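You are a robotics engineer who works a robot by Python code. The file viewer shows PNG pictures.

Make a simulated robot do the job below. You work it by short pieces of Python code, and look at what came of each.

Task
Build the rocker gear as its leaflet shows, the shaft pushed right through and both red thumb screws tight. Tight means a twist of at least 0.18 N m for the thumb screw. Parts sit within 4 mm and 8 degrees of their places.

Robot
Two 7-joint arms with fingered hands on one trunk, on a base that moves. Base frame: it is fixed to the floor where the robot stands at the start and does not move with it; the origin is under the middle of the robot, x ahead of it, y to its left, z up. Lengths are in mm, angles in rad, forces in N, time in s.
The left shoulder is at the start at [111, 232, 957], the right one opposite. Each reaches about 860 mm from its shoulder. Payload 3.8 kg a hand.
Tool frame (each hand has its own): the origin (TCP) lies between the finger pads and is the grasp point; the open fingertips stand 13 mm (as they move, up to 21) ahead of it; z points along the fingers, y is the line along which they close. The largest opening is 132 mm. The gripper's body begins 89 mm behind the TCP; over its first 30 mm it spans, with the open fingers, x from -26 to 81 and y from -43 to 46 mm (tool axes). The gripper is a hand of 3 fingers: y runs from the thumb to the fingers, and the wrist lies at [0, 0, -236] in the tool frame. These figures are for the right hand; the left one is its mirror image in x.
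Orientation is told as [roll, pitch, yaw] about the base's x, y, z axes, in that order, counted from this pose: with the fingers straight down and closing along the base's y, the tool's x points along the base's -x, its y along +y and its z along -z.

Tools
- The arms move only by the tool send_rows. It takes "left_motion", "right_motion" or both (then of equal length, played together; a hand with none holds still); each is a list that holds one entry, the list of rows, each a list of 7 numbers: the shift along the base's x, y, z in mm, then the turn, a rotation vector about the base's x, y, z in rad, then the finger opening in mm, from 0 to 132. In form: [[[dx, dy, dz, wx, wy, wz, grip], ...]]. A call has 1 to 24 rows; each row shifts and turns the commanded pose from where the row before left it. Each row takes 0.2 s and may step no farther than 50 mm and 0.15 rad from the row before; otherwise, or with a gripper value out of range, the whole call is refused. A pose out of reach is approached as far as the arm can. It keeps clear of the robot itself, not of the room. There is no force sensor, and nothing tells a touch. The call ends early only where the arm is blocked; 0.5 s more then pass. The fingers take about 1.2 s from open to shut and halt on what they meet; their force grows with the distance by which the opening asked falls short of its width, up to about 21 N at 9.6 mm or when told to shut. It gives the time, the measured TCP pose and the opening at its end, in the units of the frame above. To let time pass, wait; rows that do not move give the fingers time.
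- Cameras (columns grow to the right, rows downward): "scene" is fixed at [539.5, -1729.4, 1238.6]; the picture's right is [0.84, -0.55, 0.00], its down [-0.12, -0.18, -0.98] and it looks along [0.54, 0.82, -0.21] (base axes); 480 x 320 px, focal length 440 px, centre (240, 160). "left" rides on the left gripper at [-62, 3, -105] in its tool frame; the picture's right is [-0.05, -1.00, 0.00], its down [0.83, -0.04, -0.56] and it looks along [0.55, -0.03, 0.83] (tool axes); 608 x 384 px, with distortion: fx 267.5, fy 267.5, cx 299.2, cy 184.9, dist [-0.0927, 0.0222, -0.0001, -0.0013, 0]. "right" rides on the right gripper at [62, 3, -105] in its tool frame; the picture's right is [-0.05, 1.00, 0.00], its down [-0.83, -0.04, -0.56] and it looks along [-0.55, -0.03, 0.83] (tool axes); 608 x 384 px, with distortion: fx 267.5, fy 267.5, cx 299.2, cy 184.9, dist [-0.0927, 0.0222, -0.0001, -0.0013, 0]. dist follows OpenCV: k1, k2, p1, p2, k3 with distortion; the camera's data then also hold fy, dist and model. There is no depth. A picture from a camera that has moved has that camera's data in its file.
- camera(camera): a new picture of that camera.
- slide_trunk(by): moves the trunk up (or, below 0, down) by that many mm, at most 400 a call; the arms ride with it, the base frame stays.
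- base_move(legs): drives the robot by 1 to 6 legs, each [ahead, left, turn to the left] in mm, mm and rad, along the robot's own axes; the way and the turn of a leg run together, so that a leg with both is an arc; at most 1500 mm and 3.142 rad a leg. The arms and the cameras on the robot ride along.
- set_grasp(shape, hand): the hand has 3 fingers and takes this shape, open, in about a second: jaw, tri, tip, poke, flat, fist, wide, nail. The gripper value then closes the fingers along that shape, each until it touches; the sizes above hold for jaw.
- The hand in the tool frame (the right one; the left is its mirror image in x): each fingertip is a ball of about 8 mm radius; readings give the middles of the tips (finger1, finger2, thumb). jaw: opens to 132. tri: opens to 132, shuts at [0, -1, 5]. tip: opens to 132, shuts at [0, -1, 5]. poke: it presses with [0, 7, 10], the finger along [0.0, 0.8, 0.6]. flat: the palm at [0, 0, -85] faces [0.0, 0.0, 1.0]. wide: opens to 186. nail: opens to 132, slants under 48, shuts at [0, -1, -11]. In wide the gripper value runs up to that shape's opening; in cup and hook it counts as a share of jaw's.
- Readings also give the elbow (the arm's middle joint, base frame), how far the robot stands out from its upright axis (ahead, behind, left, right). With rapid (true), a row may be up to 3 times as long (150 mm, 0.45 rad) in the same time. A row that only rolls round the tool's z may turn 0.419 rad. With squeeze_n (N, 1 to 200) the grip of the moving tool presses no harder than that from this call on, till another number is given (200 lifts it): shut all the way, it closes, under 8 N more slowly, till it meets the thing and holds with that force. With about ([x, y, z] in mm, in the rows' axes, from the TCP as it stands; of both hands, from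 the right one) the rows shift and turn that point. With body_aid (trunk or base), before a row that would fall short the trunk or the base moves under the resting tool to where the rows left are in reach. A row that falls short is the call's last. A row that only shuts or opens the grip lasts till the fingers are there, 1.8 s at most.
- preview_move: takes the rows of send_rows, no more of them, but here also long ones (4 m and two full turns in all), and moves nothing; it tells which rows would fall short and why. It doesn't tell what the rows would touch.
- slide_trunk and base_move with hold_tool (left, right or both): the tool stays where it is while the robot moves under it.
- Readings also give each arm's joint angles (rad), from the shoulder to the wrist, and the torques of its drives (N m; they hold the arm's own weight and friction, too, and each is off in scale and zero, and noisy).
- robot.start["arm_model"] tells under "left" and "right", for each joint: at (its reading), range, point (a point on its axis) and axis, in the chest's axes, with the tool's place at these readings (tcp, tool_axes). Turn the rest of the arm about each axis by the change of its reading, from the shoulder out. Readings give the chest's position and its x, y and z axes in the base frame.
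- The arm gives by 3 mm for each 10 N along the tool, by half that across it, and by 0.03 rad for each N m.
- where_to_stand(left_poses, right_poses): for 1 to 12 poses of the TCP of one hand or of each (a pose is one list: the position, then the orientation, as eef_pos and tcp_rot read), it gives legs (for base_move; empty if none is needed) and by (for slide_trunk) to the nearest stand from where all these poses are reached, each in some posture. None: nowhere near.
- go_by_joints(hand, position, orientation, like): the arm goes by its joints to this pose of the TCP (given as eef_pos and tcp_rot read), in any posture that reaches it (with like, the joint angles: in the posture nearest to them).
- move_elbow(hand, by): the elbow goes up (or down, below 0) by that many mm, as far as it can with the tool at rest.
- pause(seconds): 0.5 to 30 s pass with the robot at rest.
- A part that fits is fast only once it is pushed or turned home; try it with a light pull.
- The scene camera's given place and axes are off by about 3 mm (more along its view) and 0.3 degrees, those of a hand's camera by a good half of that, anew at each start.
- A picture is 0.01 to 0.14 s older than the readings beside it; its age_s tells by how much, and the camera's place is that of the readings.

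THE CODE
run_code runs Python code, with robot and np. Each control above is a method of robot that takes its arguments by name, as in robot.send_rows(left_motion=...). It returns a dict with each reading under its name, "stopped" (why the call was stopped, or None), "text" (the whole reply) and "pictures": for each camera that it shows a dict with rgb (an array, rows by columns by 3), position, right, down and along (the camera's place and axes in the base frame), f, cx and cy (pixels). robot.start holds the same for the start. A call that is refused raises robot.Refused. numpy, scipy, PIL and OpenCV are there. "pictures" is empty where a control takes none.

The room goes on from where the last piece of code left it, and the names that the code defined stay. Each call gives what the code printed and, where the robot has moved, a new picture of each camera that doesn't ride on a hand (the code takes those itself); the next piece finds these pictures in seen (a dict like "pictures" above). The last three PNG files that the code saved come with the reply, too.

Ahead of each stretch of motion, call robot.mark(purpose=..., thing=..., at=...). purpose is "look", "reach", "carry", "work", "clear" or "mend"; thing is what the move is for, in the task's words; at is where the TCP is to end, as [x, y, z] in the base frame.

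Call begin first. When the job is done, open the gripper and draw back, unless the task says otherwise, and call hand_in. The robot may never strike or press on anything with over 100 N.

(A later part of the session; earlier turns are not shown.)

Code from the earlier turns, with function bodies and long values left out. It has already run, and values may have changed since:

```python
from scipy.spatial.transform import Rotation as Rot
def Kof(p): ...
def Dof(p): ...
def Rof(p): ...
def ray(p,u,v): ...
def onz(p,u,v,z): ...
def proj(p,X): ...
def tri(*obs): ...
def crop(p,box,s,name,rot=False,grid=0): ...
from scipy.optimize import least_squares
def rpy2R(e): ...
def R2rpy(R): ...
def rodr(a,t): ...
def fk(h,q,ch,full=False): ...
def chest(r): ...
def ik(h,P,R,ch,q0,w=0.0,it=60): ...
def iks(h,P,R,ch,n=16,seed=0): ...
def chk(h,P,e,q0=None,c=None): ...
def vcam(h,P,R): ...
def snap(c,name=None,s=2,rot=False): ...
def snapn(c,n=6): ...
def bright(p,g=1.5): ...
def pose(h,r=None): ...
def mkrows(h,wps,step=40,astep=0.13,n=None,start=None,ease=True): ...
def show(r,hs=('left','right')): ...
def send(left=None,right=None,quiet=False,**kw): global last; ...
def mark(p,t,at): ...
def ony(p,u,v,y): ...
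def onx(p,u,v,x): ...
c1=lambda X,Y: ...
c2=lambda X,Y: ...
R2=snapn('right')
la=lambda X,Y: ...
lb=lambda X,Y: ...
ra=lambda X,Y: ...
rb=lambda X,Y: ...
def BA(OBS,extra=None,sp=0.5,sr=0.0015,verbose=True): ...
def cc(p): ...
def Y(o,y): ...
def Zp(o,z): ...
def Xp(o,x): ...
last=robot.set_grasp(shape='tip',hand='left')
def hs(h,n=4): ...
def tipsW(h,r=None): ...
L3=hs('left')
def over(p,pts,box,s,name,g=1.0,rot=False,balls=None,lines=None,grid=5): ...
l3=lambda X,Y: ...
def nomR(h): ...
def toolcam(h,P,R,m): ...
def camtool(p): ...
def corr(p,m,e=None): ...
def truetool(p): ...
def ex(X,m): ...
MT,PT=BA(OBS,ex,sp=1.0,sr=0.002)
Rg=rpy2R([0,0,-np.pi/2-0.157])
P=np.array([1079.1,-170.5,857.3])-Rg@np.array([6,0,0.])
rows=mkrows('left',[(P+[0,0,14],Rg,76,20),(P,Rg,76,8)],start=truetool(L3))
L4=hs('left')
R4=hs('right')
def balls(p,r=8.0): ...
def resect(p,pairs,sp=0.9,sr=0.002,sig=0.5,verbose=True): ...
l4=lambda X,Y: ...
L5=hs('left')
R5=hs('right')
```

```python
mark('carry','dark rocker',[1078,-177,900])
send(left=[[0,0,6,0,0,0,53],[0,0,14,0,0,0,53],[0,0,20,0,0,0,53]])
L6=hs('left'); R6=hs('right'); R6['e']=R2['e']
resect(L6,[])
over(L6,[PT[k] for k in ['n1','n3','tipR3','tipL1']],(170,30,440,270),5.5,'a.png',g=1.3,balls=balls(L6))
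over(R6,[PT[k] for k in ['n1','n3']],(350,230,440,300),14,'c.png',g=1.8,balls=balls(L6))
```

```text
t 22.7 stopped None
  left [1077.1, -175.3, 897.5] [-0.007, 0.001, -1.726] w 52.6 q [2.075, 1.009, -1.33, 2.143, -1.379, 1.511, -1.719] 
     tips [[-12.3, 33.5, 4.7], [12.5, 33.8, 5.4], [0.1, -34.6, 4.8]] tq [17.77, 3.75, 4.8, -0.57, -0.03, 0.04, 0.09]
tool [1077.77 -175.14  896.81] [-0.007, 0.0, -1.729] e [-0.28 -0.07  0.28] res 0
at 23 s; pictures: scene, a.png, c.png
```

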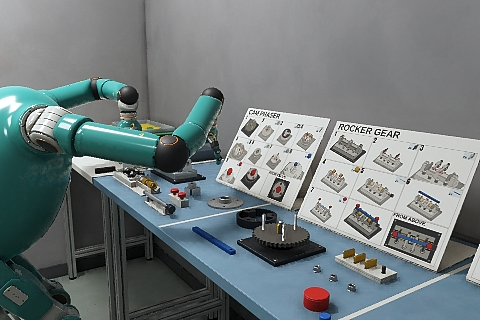

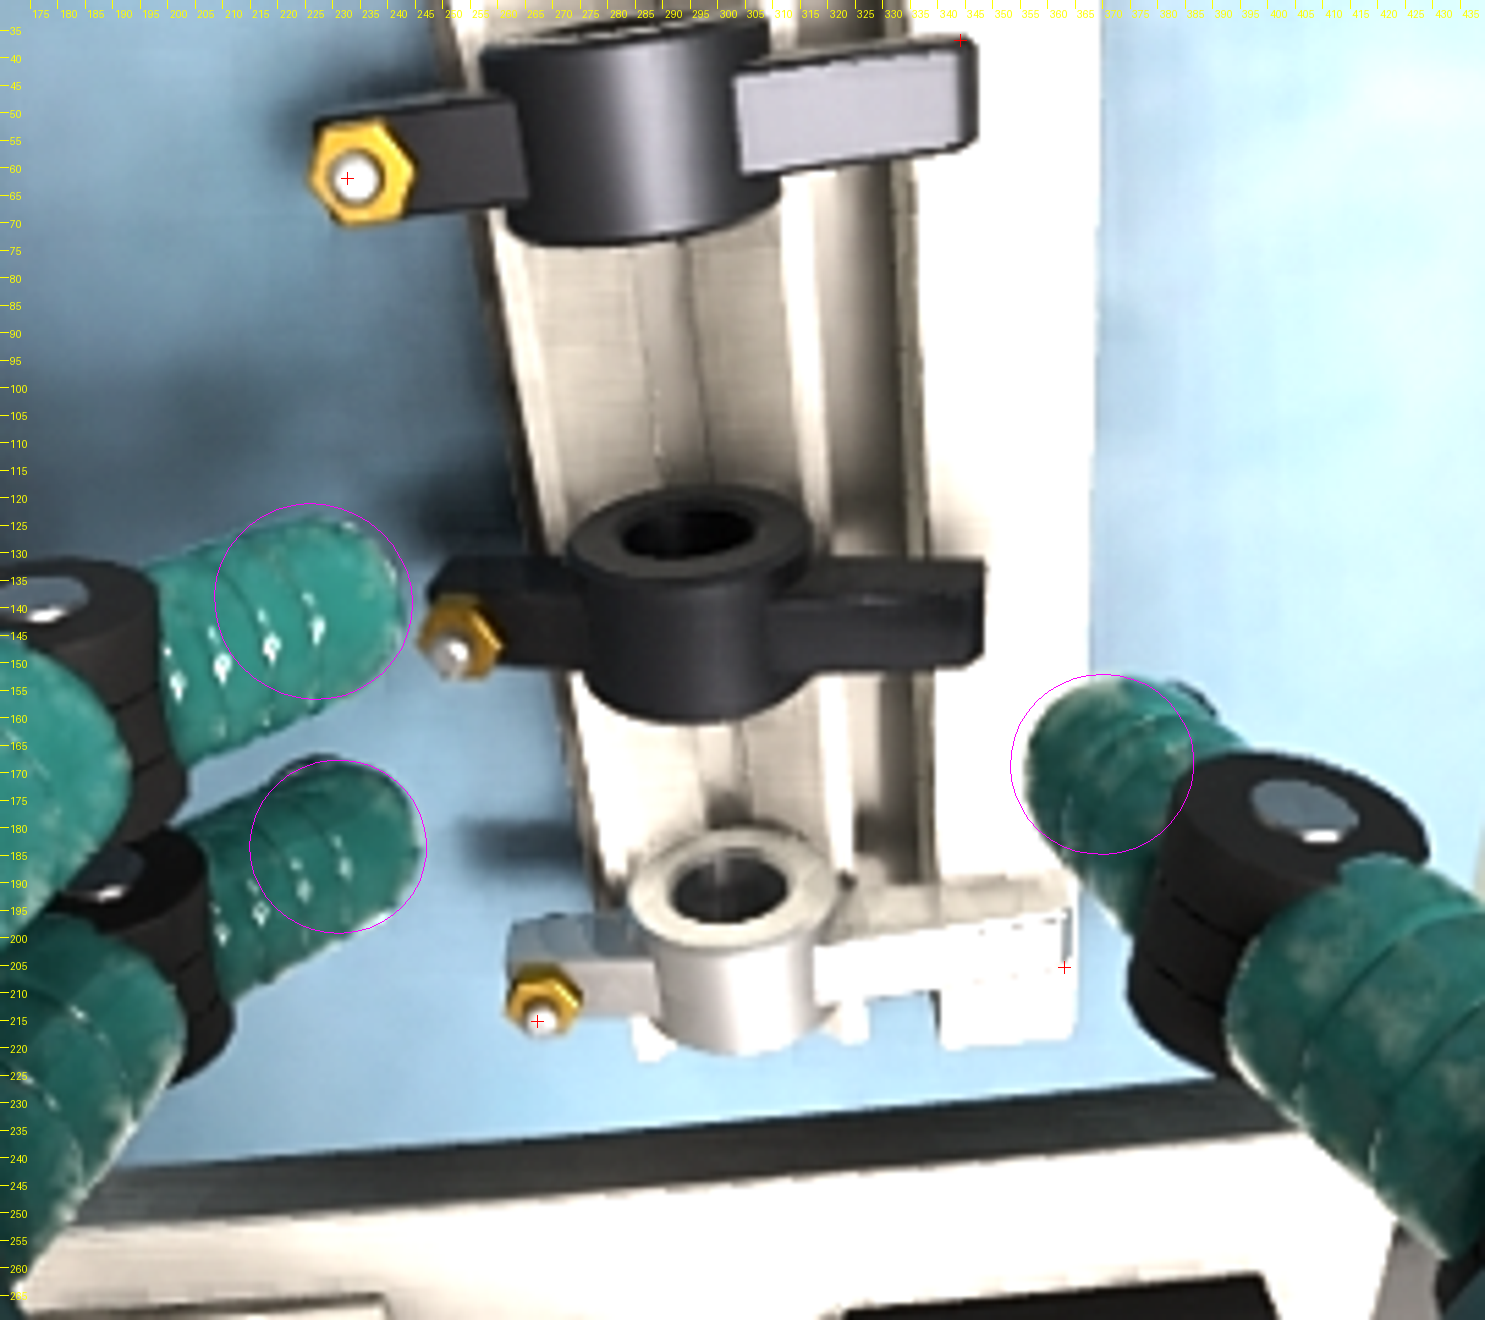

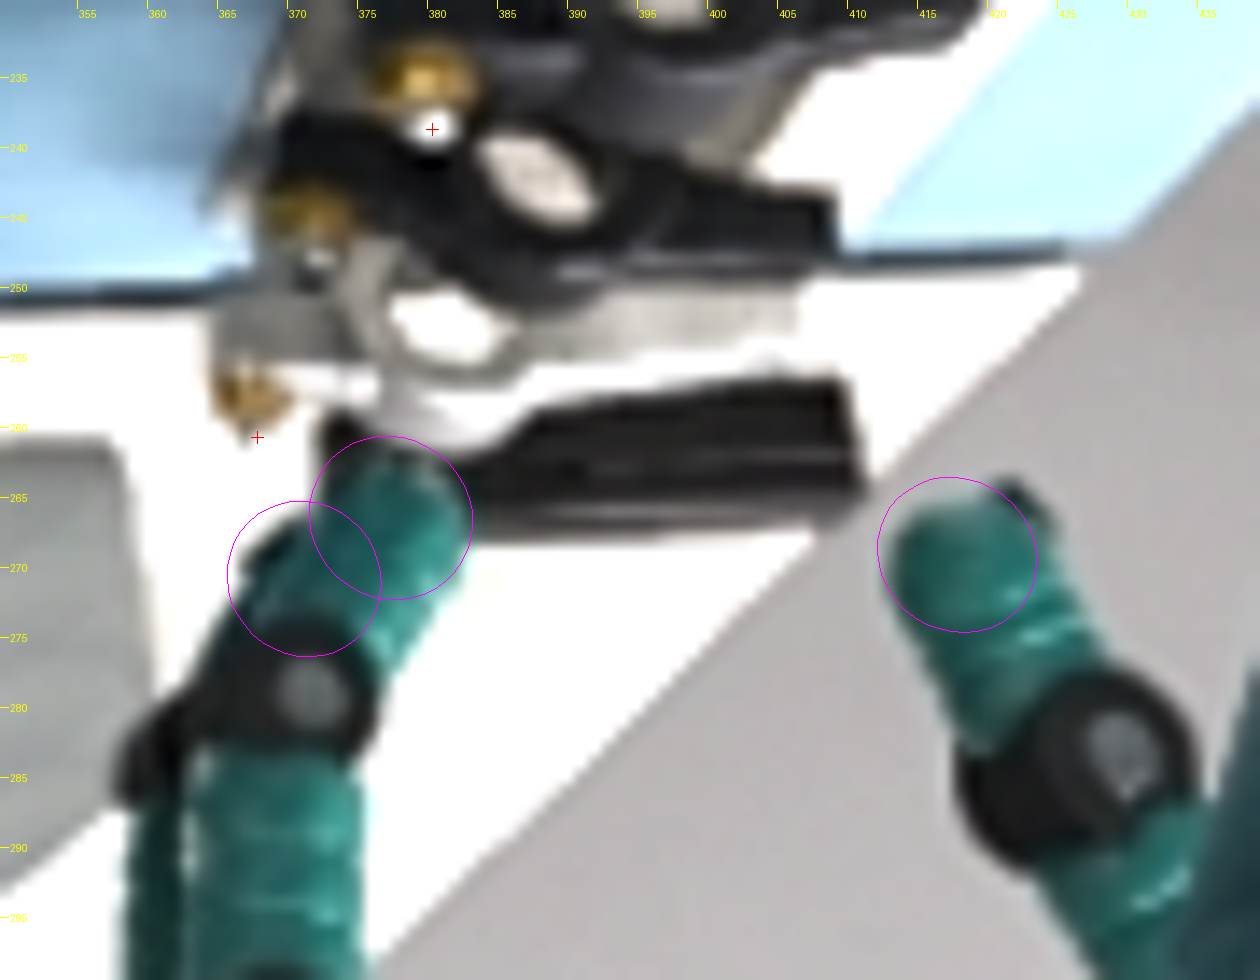

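```python
chN=chest(last)
def scan(h,P,R,q0,n=40):
    rs=np.random.RandomState(1); out=[]
    for i in range(n):
        q=np.array(q0)+rs.randn(7)*np.array([.6,.2,.6,.1,.3,.2,.1])
        s=ik(h,np.array(P,float),R,chN,q,w=0.0,it=30)
        if s[1]<1: out.append(s)
    out.sort(key=lambda s:-s[2])
    print(h,P,len(out),[ (s[0].round(2).tolist(),round(s[2],2),s[3].round().tolist()) for s in out[:2]])
for P in [[1057,-170,857],[1104,-170,853],[1057,-120,857],[1227,-143,897],[1274,-143,893],[1227,-225,897]]:
    scan('left',P,rpy2R([0,0,np.pi]),[2.1,1,-1.4,2,-1.4,1.45,2.9])
print(robot.preview_move(left_motion=[[[0,0,40,0,0,0,53],[-20,0,0,0,0,2.4,40],[0,0,0,0,0,2.47,40],[0,0,-80,0,0,0,40]]])['text'])
```

```text
left [1057, -170, 857] 1 [([2.78, 0.81, -2.29, 2.22, -1.11, 0.73, 3.0], np.float64(0.0), [1003.0, 32.0, 1307.0])]
left [1104, -170, 853] 6 [([2.62, 0.87, -2.17, 2.06, -1.15, 0.88, 2.92], np.float64(0.08), [1025.0, 55.0, 1270.0]), ([2.62, 0.87, -2.16, 2.06, -1.15, 0.89, 2.92], np.float64(0.08), [1026.0, 56.0, 1269.0])]
left [1057, -120, 857] 2 [([2.71, 1.03, -2.27, 2.3, -1.26, 0.85, 2.99], np.float64(0.01), [995.0, 102.0, 1284.0]), ([2.7, 1.04, -2.25, 2.3, -1.26, 0.86, 3.0], np.float64(0.0), [996.0, 105.0, 1281.0])]
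left [1227, -143, 897] 40 [([2.48, 0.89, -2.03, 1.58, -1.03, 1.17, 2.51], np.float64(0.49), [1042.0, 68.0, 1236.0]), ([2.45, 0.91, -1.98, 1.59, -1.06, 1.2, 2.53], np.float64(0.47), [1043.0, 73.0, 1229.0])]
left [1274, -143, 893] 40 [([2.34, 0.83, -1.88, 1.34, -1.1, 1.3, 2.42], np.float64(0.58), [1062.0, 57.0, 1197.0]), ([2.39, 0.82, -1.97, 1.34, -1.03, 1.25, 2.39], np.float64(0.58), [1059.0, 49.0, 1209.0])]
left [1227, -225, 897] 40 [([2.52, 0.66, -2.06, 1.44, -0.91, 1.14, 2.55], np.float64(0.44), [1053.0, -6.0, 1241.0]), ([2.49, 0.68, -2.0, 1.44, -0.96, 1.17, 2.58], np.float64(0.42), [1057.0, -0.0, 1233.0])]
every row is in reach
left fingertips at the last pose, as now bent (base frame): [[1046.0, -212.0, 852.0], [1070.0, -212.0, 852.0], [1058.0, -143.0, 854.0]]
at 23 s; pictures: scene
```

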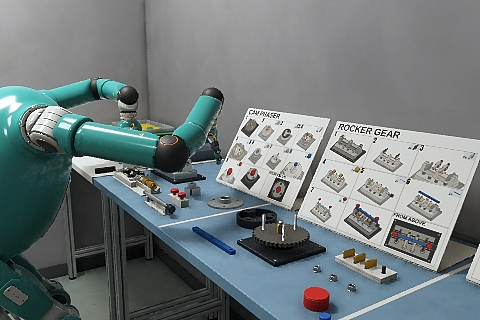

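```python
l6=lambda X,Y:(170+X/5.5,30+Y/5.5)
resect(L6,[(PT['n3'],l6(355,178)),(PT['n1'],l6(541,1021)),(PT['tipR3'],l6(972,40))])
def tric(*obs): return tri(*[(cc(o[0]),o[1],o[2]) for o in obs])
print(tric((L6,*l6(452,655)),(R6,350+318/14,230+258/14)))
print('front bottom near',tric((L6,*l6(986,563)),(R6,350+836/14,230+188/14)),Y((L6,*l6(986,563)),-175))
print('rear bottom near',Y((L6,*l6(450,558)),-175),Y((L6,*l6(427,590)),-175),'bore',Y((L6,*l6(688,532)),-179))
print(Y((R6,350+836/14,230+188/14),-175),Y((R6,350+840/14,230+250/14),-175))
```

```text
tool [1078.5  -175.13  896.59] [-0.007, 0.0, -1.728] e [ 0.46 -0.05  0.06] res 0.4186097512715037
(array([1107.2 , -170.22,  856.78]), [0.4, 0.4])
front bottom near (array([1048.14, -172.07,  851.76]), [0.3, 0.3]) [1048.89 -175.    858.16]
rear bottom near [1109.08 -175.    840.73] [1110.45 -175.    849.62] bore [1080.28 -179.    850.9 ]
[1049.61 -175.    852.87] [1050.74 -175.    859.96]
at 23 s; pictures: none, as the robot has not moved
```

```python
def Rax(a,t): return Rot.from_euler(a,t).as_matrix()
Rg=Rax('y',0.11)@Rax('x',-0.31)@rpy2R([0,0,-np.pi/2-0.16])
mid=np.array([1079.0,-170.1,851.0]); P=mid-Rg@np.array([6,0,4.7]); print(P,R2rpy(Rg))
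rows=mkrows('left',[(P+[0,0,24],Rg,76,20),(P+[0,0,6],Rg,76,14),(P,Rg,76,6)],start=truetool(L6),ease=False)
mark('mend','dark rocker',P)
send(left=rows)
L7=hs('left'); R7=hs('right'); R7['e']=R2['e']
resect(L7,[]); PT['n2']=np.array([1107.2,-170.2,856.8])
over(L7,[PT[k] for k in ['n1','n2','n3','tipR3','tipL1']],(170,10,440,270),5,'a.png',g=1.3,balls=balls(L7))
over(R7,[PT[k] for k in ['n1','n2','n3']],(350,205,440,275),14,'c.png',g=1.8,balls=balls(L7))
print([b[0] for b in balls(L7)])
```

```text
[1078.74 -174.31  857.35] [-0.06 -0.32 -1.7 ]
t 24.0 stopped None
  left [1079.4, -177.4, 860.5] [-0.061, -0.321, -1.703] w 75.1 q [1.855, 1.18, -1.278, 2.162, -1.356, 1.216, -1.929] 
     tips [[-11.5, 45.4, 5.2], [12.2, 46.5, 5.0], [-0.3, -46.6, 4.3]] tq [16.54, 4.39, 5.06, 0.5, 0.01, -0.34, 0.11]
tool [1079.98 -176.9   858.69] [-0.06, -0.321, -1.705] e [-0.24 -0.21  0.75] res 0
[array([1122.79, -196.19,  854.81]), array([1126.89, -174.01,  847.45]), array([1033.52, -171.41,  857.38])]
at 24 s; pictures: scene, a.png, c.png
```

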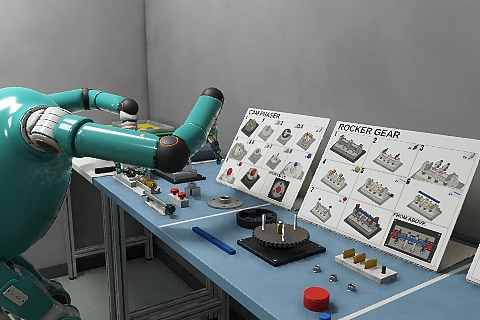

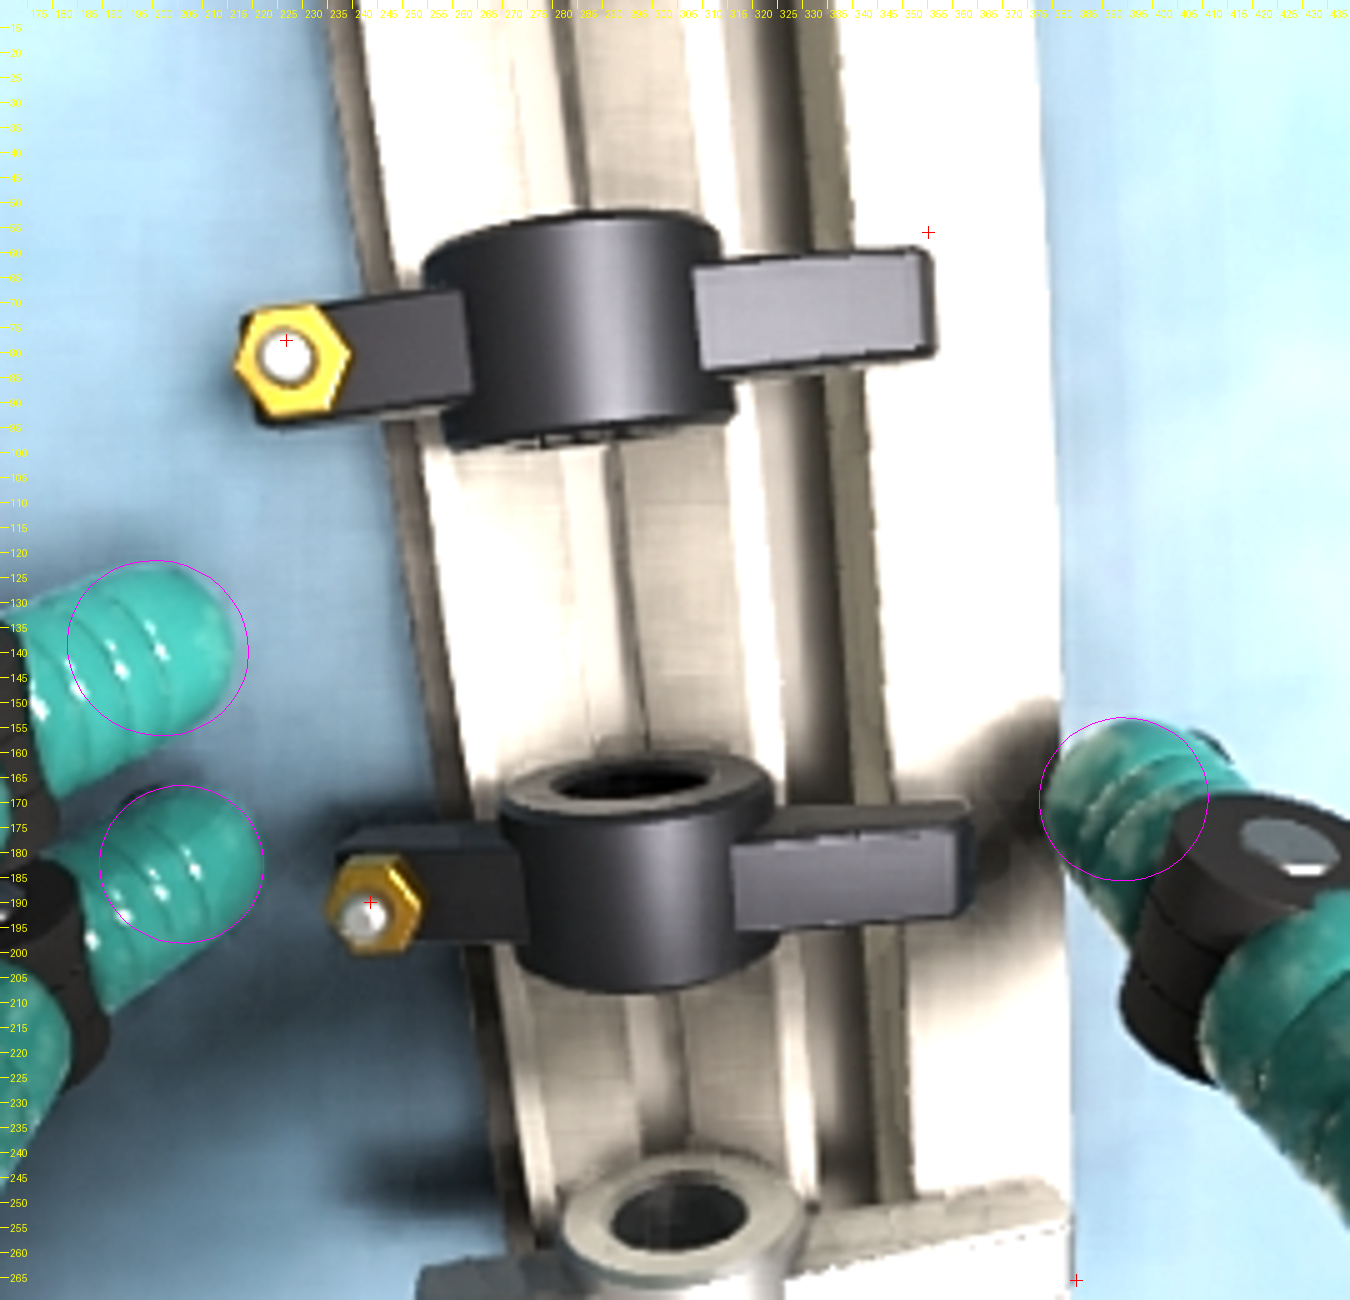

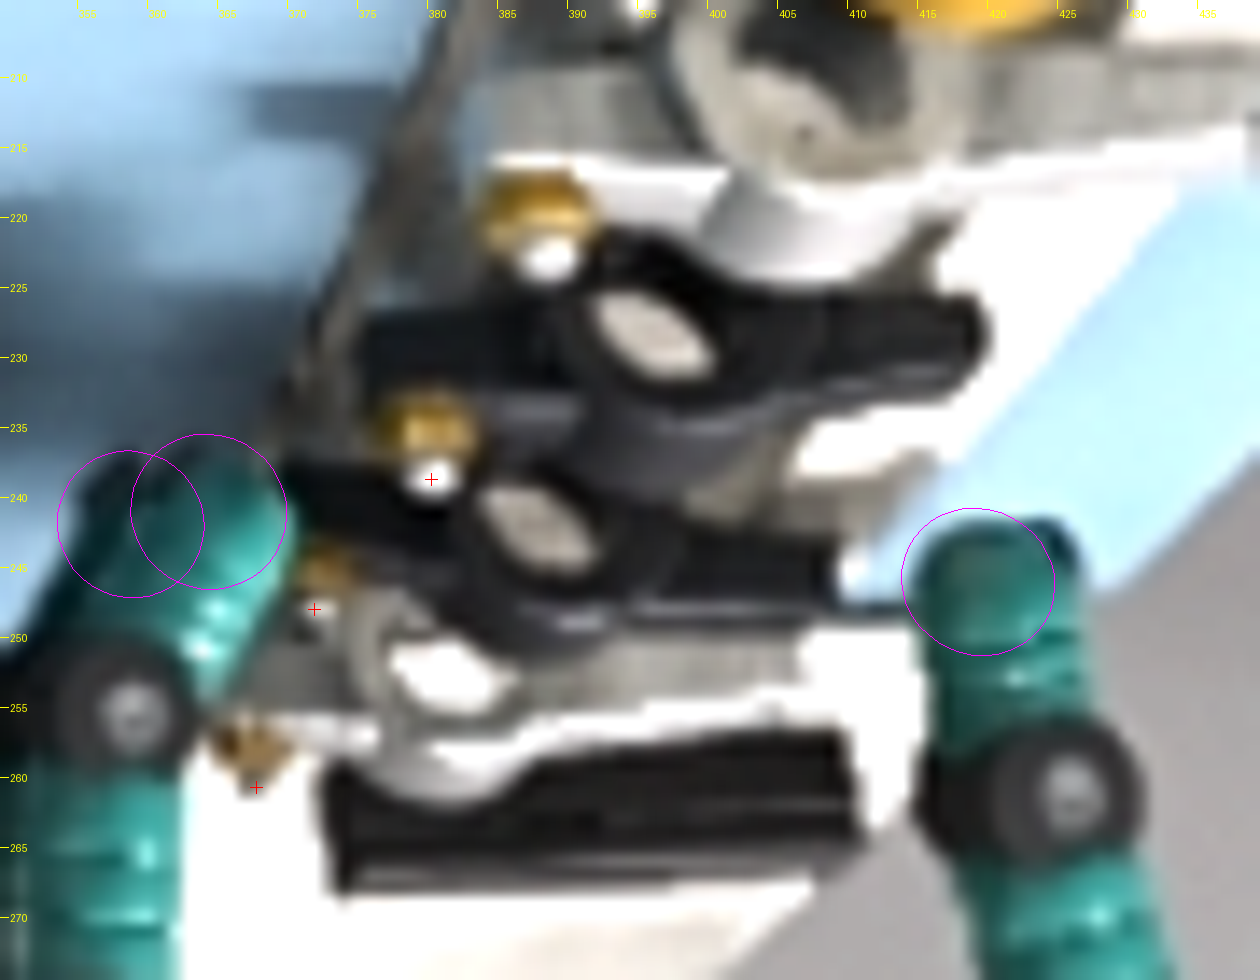

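```python
l7=lambda X,Y:(170+X/5,10+Y/5)
resect(L7,[(PT['n3'],l7(287,358)),(PT['n2'],l7(360,918)),(PT['tipR3'],l7(928,248))])
print([b[0] for b in balls(L7)])
print('front tip',Zp((L7,*l7(955,832)),859.5),Zp((L7,*l7(955,916)),859.5),'rear',Zp((L7,*l7(520,852)),854),Zp((L7,*l7(525,940)),854))
print('front tip3',Zp((L7,*l7(920,250)),854),Zp((L7,*l7(922,350)),854))
```

```text
tool [1079.46 -178.25  858.29] [-0.06, -0.321, -1.703] e [-0.75 -1.56  0.34] res 1.292986859191842
[array([1122.31, -197.47,  854.4 ]), array([1126.37, -175.28,  847.05]), array([1032.99, -172.84,  856.96])]
front tip [1050.72 -172.34  859.5 ] [1051.06 -163.96  859.5 ] rear [1092.01 -174.09  854.  ] [1092.69 -165.14  854.  ]
front tip3 [1049.49 -225.05  854.  ] [1049.88 -216.42  854.  ]
at 24 s; pictures: none, as the robot has not moved
```

```python
mark('mend','dark rocker',[1079,-173.5,857.3])
send(left=[[-0.5,4.9,-1.0,0,0,-0.024,71]])
L8=hs('left'); resect(L8,[])
over(L8,[PT[k] for k in ['n2','n3','tipR3']],(170,10,440,270),5,'a.png',g=1.3,balls=balls(L8))
print([b[0] for b in balls(L8)])
```

```text
t 24.7 stopped None
  left [1077.0, -170.7, 857.2] [-0.059, -0.321, -1.727] w 66.8 q [1.845, 1.194, -1.274, 2.168, -1.351, 1.22, -1.965] 
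     tips [[-11.8, 41.7, 4.8], [11.9, 41.8, 4.4], [0.1, -41.6, 4.6]] tq [15.8, 5.4, 4.65, -0.34, 0.01, -0.28, 0.1]
tool [1078.57 -171.24  857.38] [-0.061, -0.321, -1.725] e [-0.65  0.22 -0.07] res 0
[array([1117.34, -190.92,  854.16]), array([1120.93, -168.59,  847.06]), array([1037.17, -165.38,  855.38])]
at 25 s; pictures: scene, a.png
```

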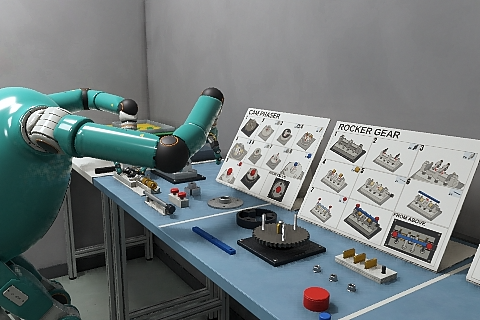

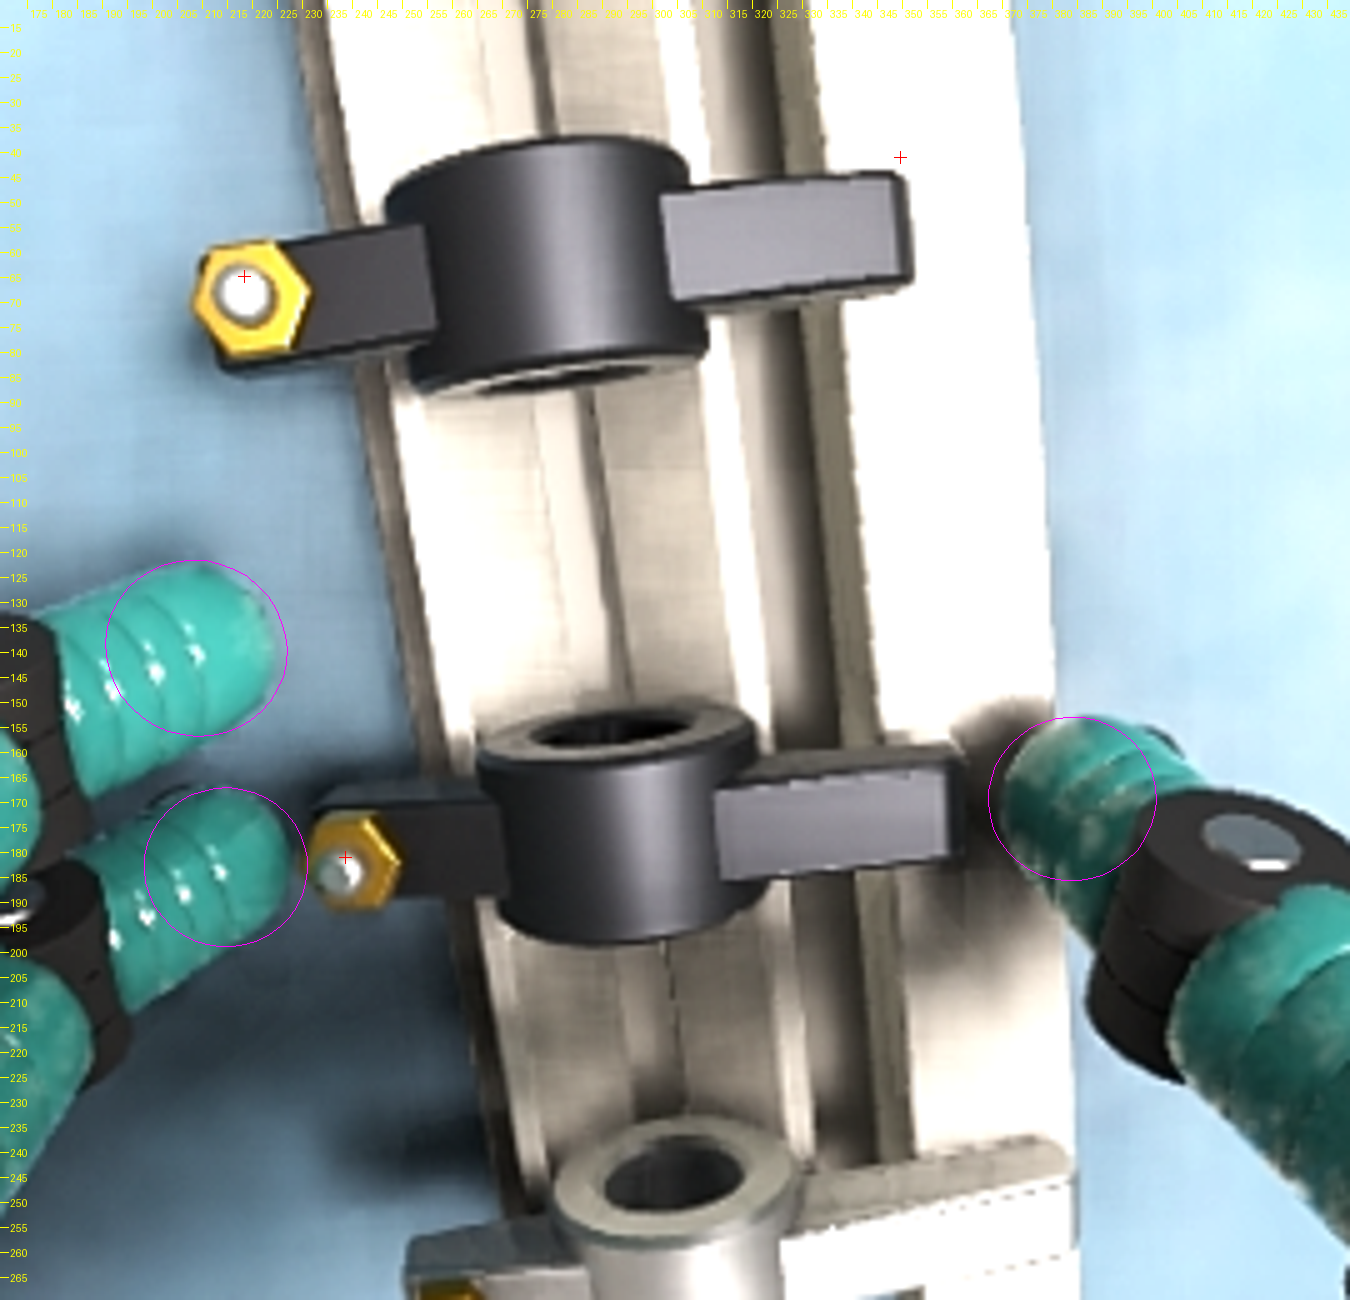

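```python
send(left=[[0,0,0,0,0,0,0]],squeeze_n=10)
L9=hs('left'); resect(L9,[]); R9=hs('right'); R9['e']=R2['e']
over(L9,[PT[k] for k in ['n2','n3','tipR3']],(170,10,440,270),5,'a.png',g=1.3,balls=balls(L9))
over(R9,[PT[k] for k in ['n1','n2','n3']],(350,205,440,275),14,'c.png',g=1.8,balls=balls(L9))
print([b[0] for b in balls(L9)])
```

```text
t 25.8 stopped None
  left [1076.9, -171.0, 857.3] [-0.059, -0.321, -1.729] w 56.4 q [1.847, 1.192, -1.274, 2.168, -1.351, 1.22, -1.965] 
     tips [[-11.6, 29.4, 5.1], [12.0, 40.8, 4.7], [-0.4, -37.8, 3.5]] tq [16.69, 5.94, 4.85, -0.23, 0.01, -0.34, 0.1]
tool [1078.39 -171.51  857.49] [-0.061, -0.321, -1.725] e [-0.62  0.21 -0.08] res 0
[array([1105.06, -188.99,  854.62]), array([1119.75, -168.7 ,  846.9 ]), array([1040.78, -166.43,  856.48])]
at 26 s; pictures: scene, a.png, c.png
```

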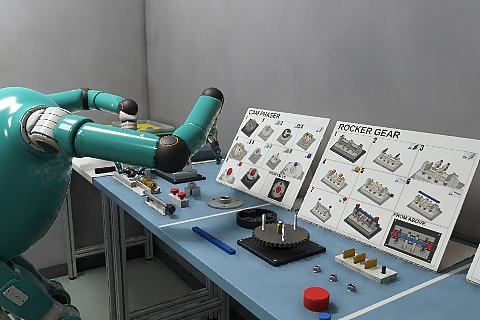

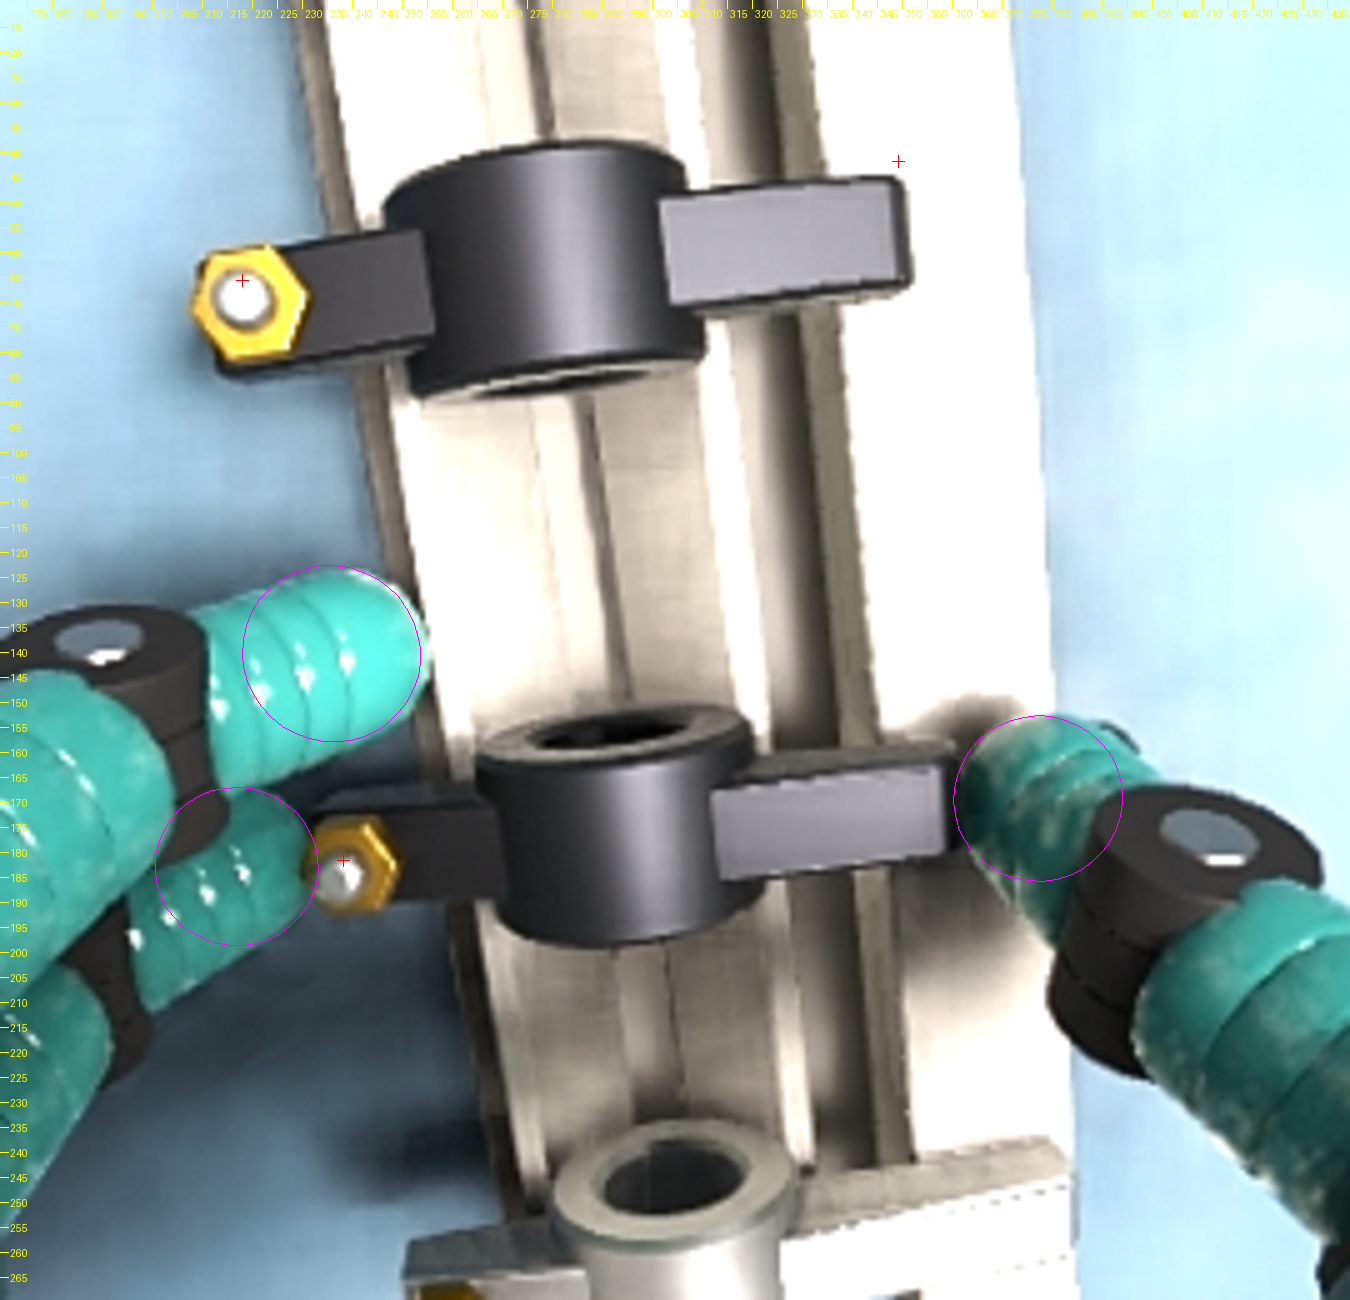

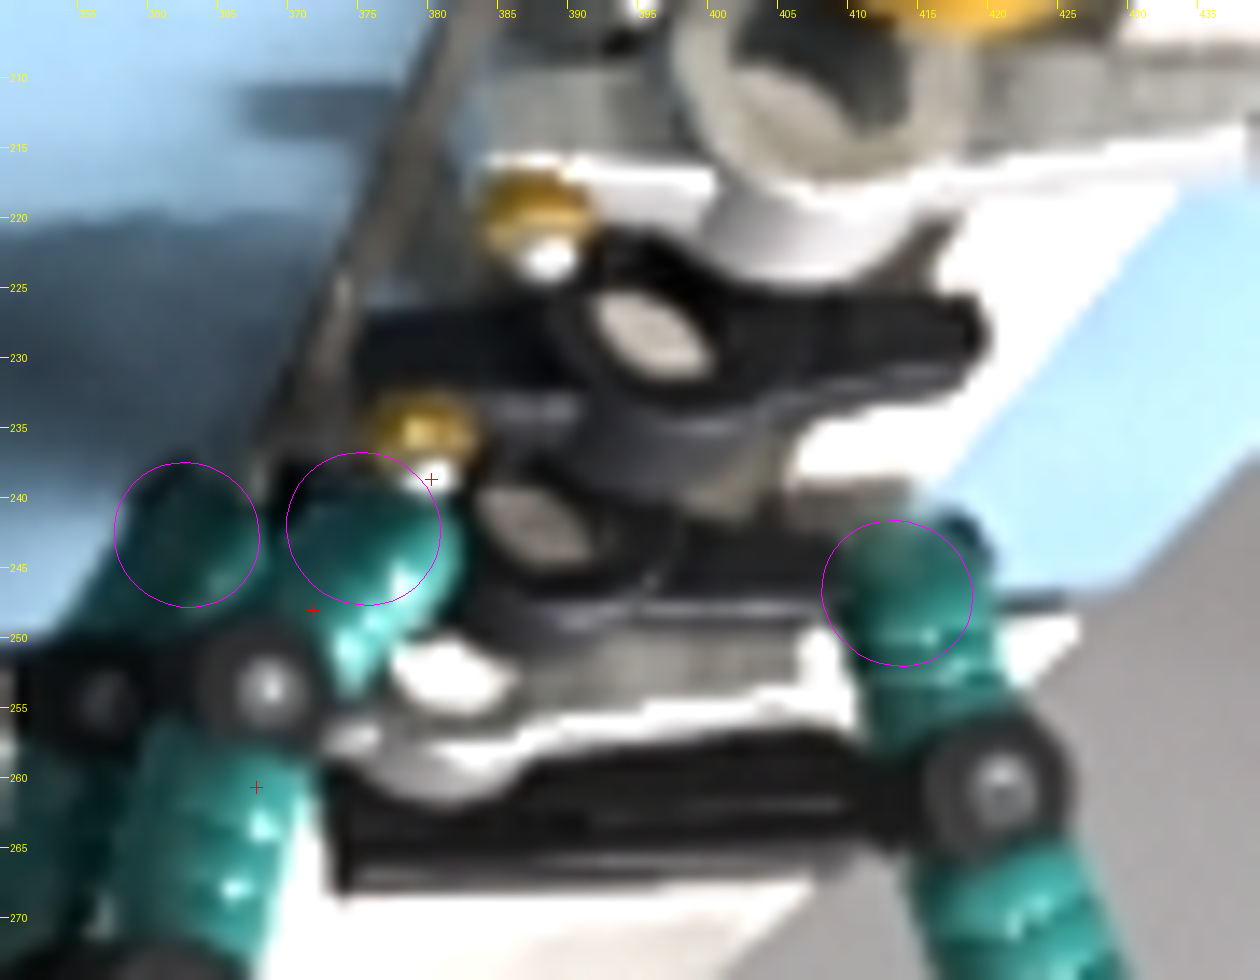

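```python
mark('carry','dark rocker',[1079,-172,895])
send(left=[[0,0,4,0,0,0,0],[0,0,8,0,0,0,0],[0,0,12,0,0,0,0],[0,0,14,0,0,0,0]])
L10=hs('left'); resect(L10,[]); R10=hs('right'); R10['e']=R2['e']
over(L10,[PT[k] for k in ['n3','tipR3']],(170,10,440,270),5,'a.png',g=1.3,balls=balls(L10))
over(R10,[PT[k] for k in ['n1','n3']],(350,230,440,300),14,'c.png',g=1.8,balls=balls(L10))
```

```text
t 27.2 stopped None
  left [1077.0, -170.1, 894.7] [-0.059, -0.321, -1.729] w 45.9 q [1.901, 1.213, -1.22, 2.161, -1.265, 1.283, -1.963] 
     tips [[-12.6, 8.9, 5.2], [12.1, 41.1, 5.2], [-0.4, -37.8, 3.5]] tq [16.33, 4.52, 4.68, -1.23, 0.12, -0.23, 0.0]
tool [1078.21 -171.02  894.38] [-0.058, -0.32, -1.726] e [-0.5   0.38  0.13] res 0
at 28 s; pictures: scene, a.png, c.png
```

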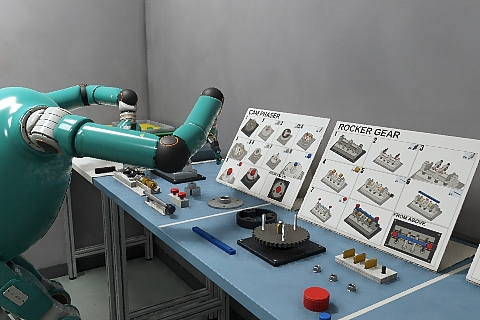

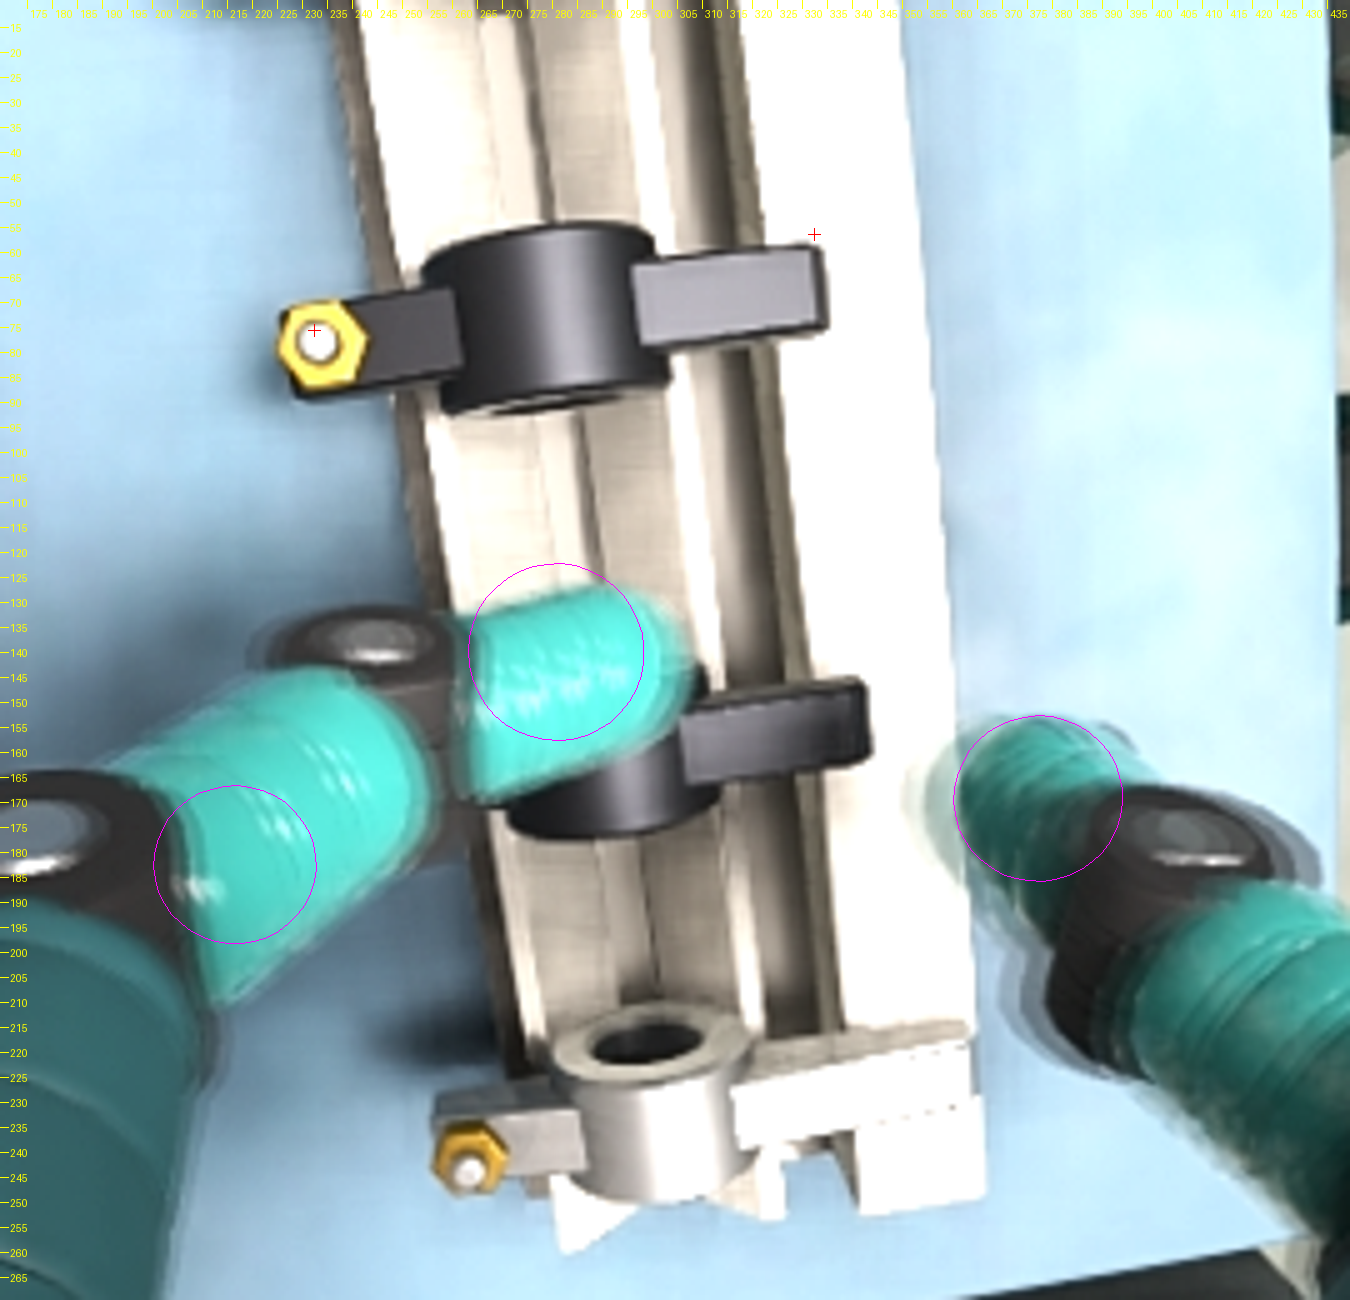

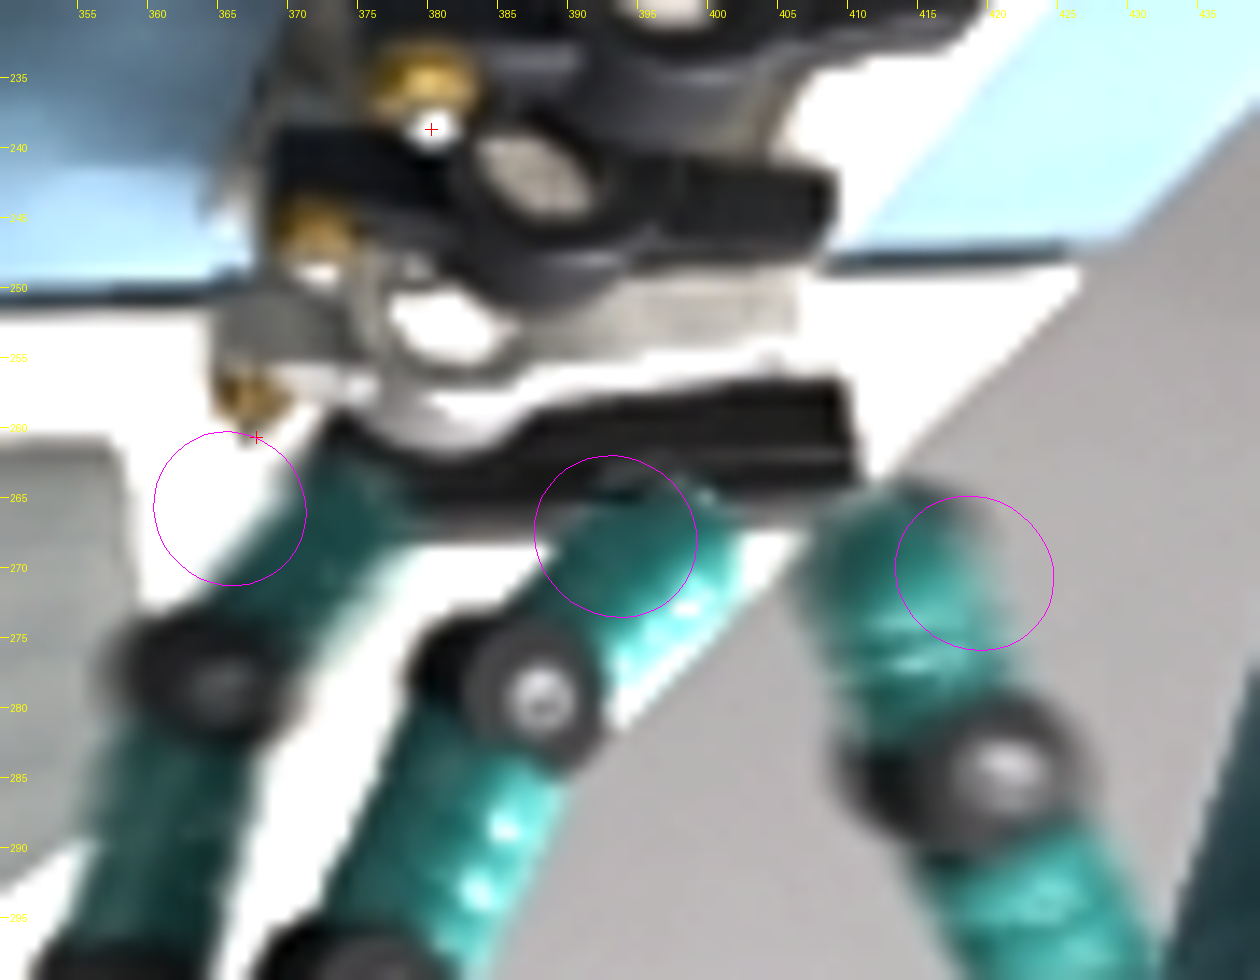

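```python
r=robot.camera(camera='left'); print(r.keys()); 
L10=hs('left'); R10=hs('right'); R10['e']=R2['e']
resect(L10,[(PT['n3'],l7(319,342)),(PT['n1'],l7(467,1168)),(PT['tipR3'],l7(820,246))])
over(L10,[PT[k] for k in ['n3','tipR3','n1']],(170,10,440,270),5,'a.png',g=1.3)
over(R10,[PT[k] for k in ['n1','n3']],(350,230,440,300),14,'c.png',g=1.8)
print(Y((R10,350+836/14,230+172/14),-174),Y((R10,350+838/14,230+235/14),-174),Y((R10,350+318/14,230+274/14),-170.2))
print(Zp((L10,*l7(858,690)),857),Zp((L10,*l7(862,760)),857))
```

```text
dict_keys(['stopped', 'text', 'taken', 'pictures'])
tool [1078.44 -172.12  894.54] [-0.058, -0.32, -1.725] e [-0.26 -0.71  0.39] res 0.4721845729194456
[1048.71 -174.    850.61] [1050.1  -174.    857.86] [1106.99 -170.2   858.37]
[1049.66 -173.83  857.  ] [1049.91 -165.18  857.  ]
at 29 s; pictures: a.png, c.png
```

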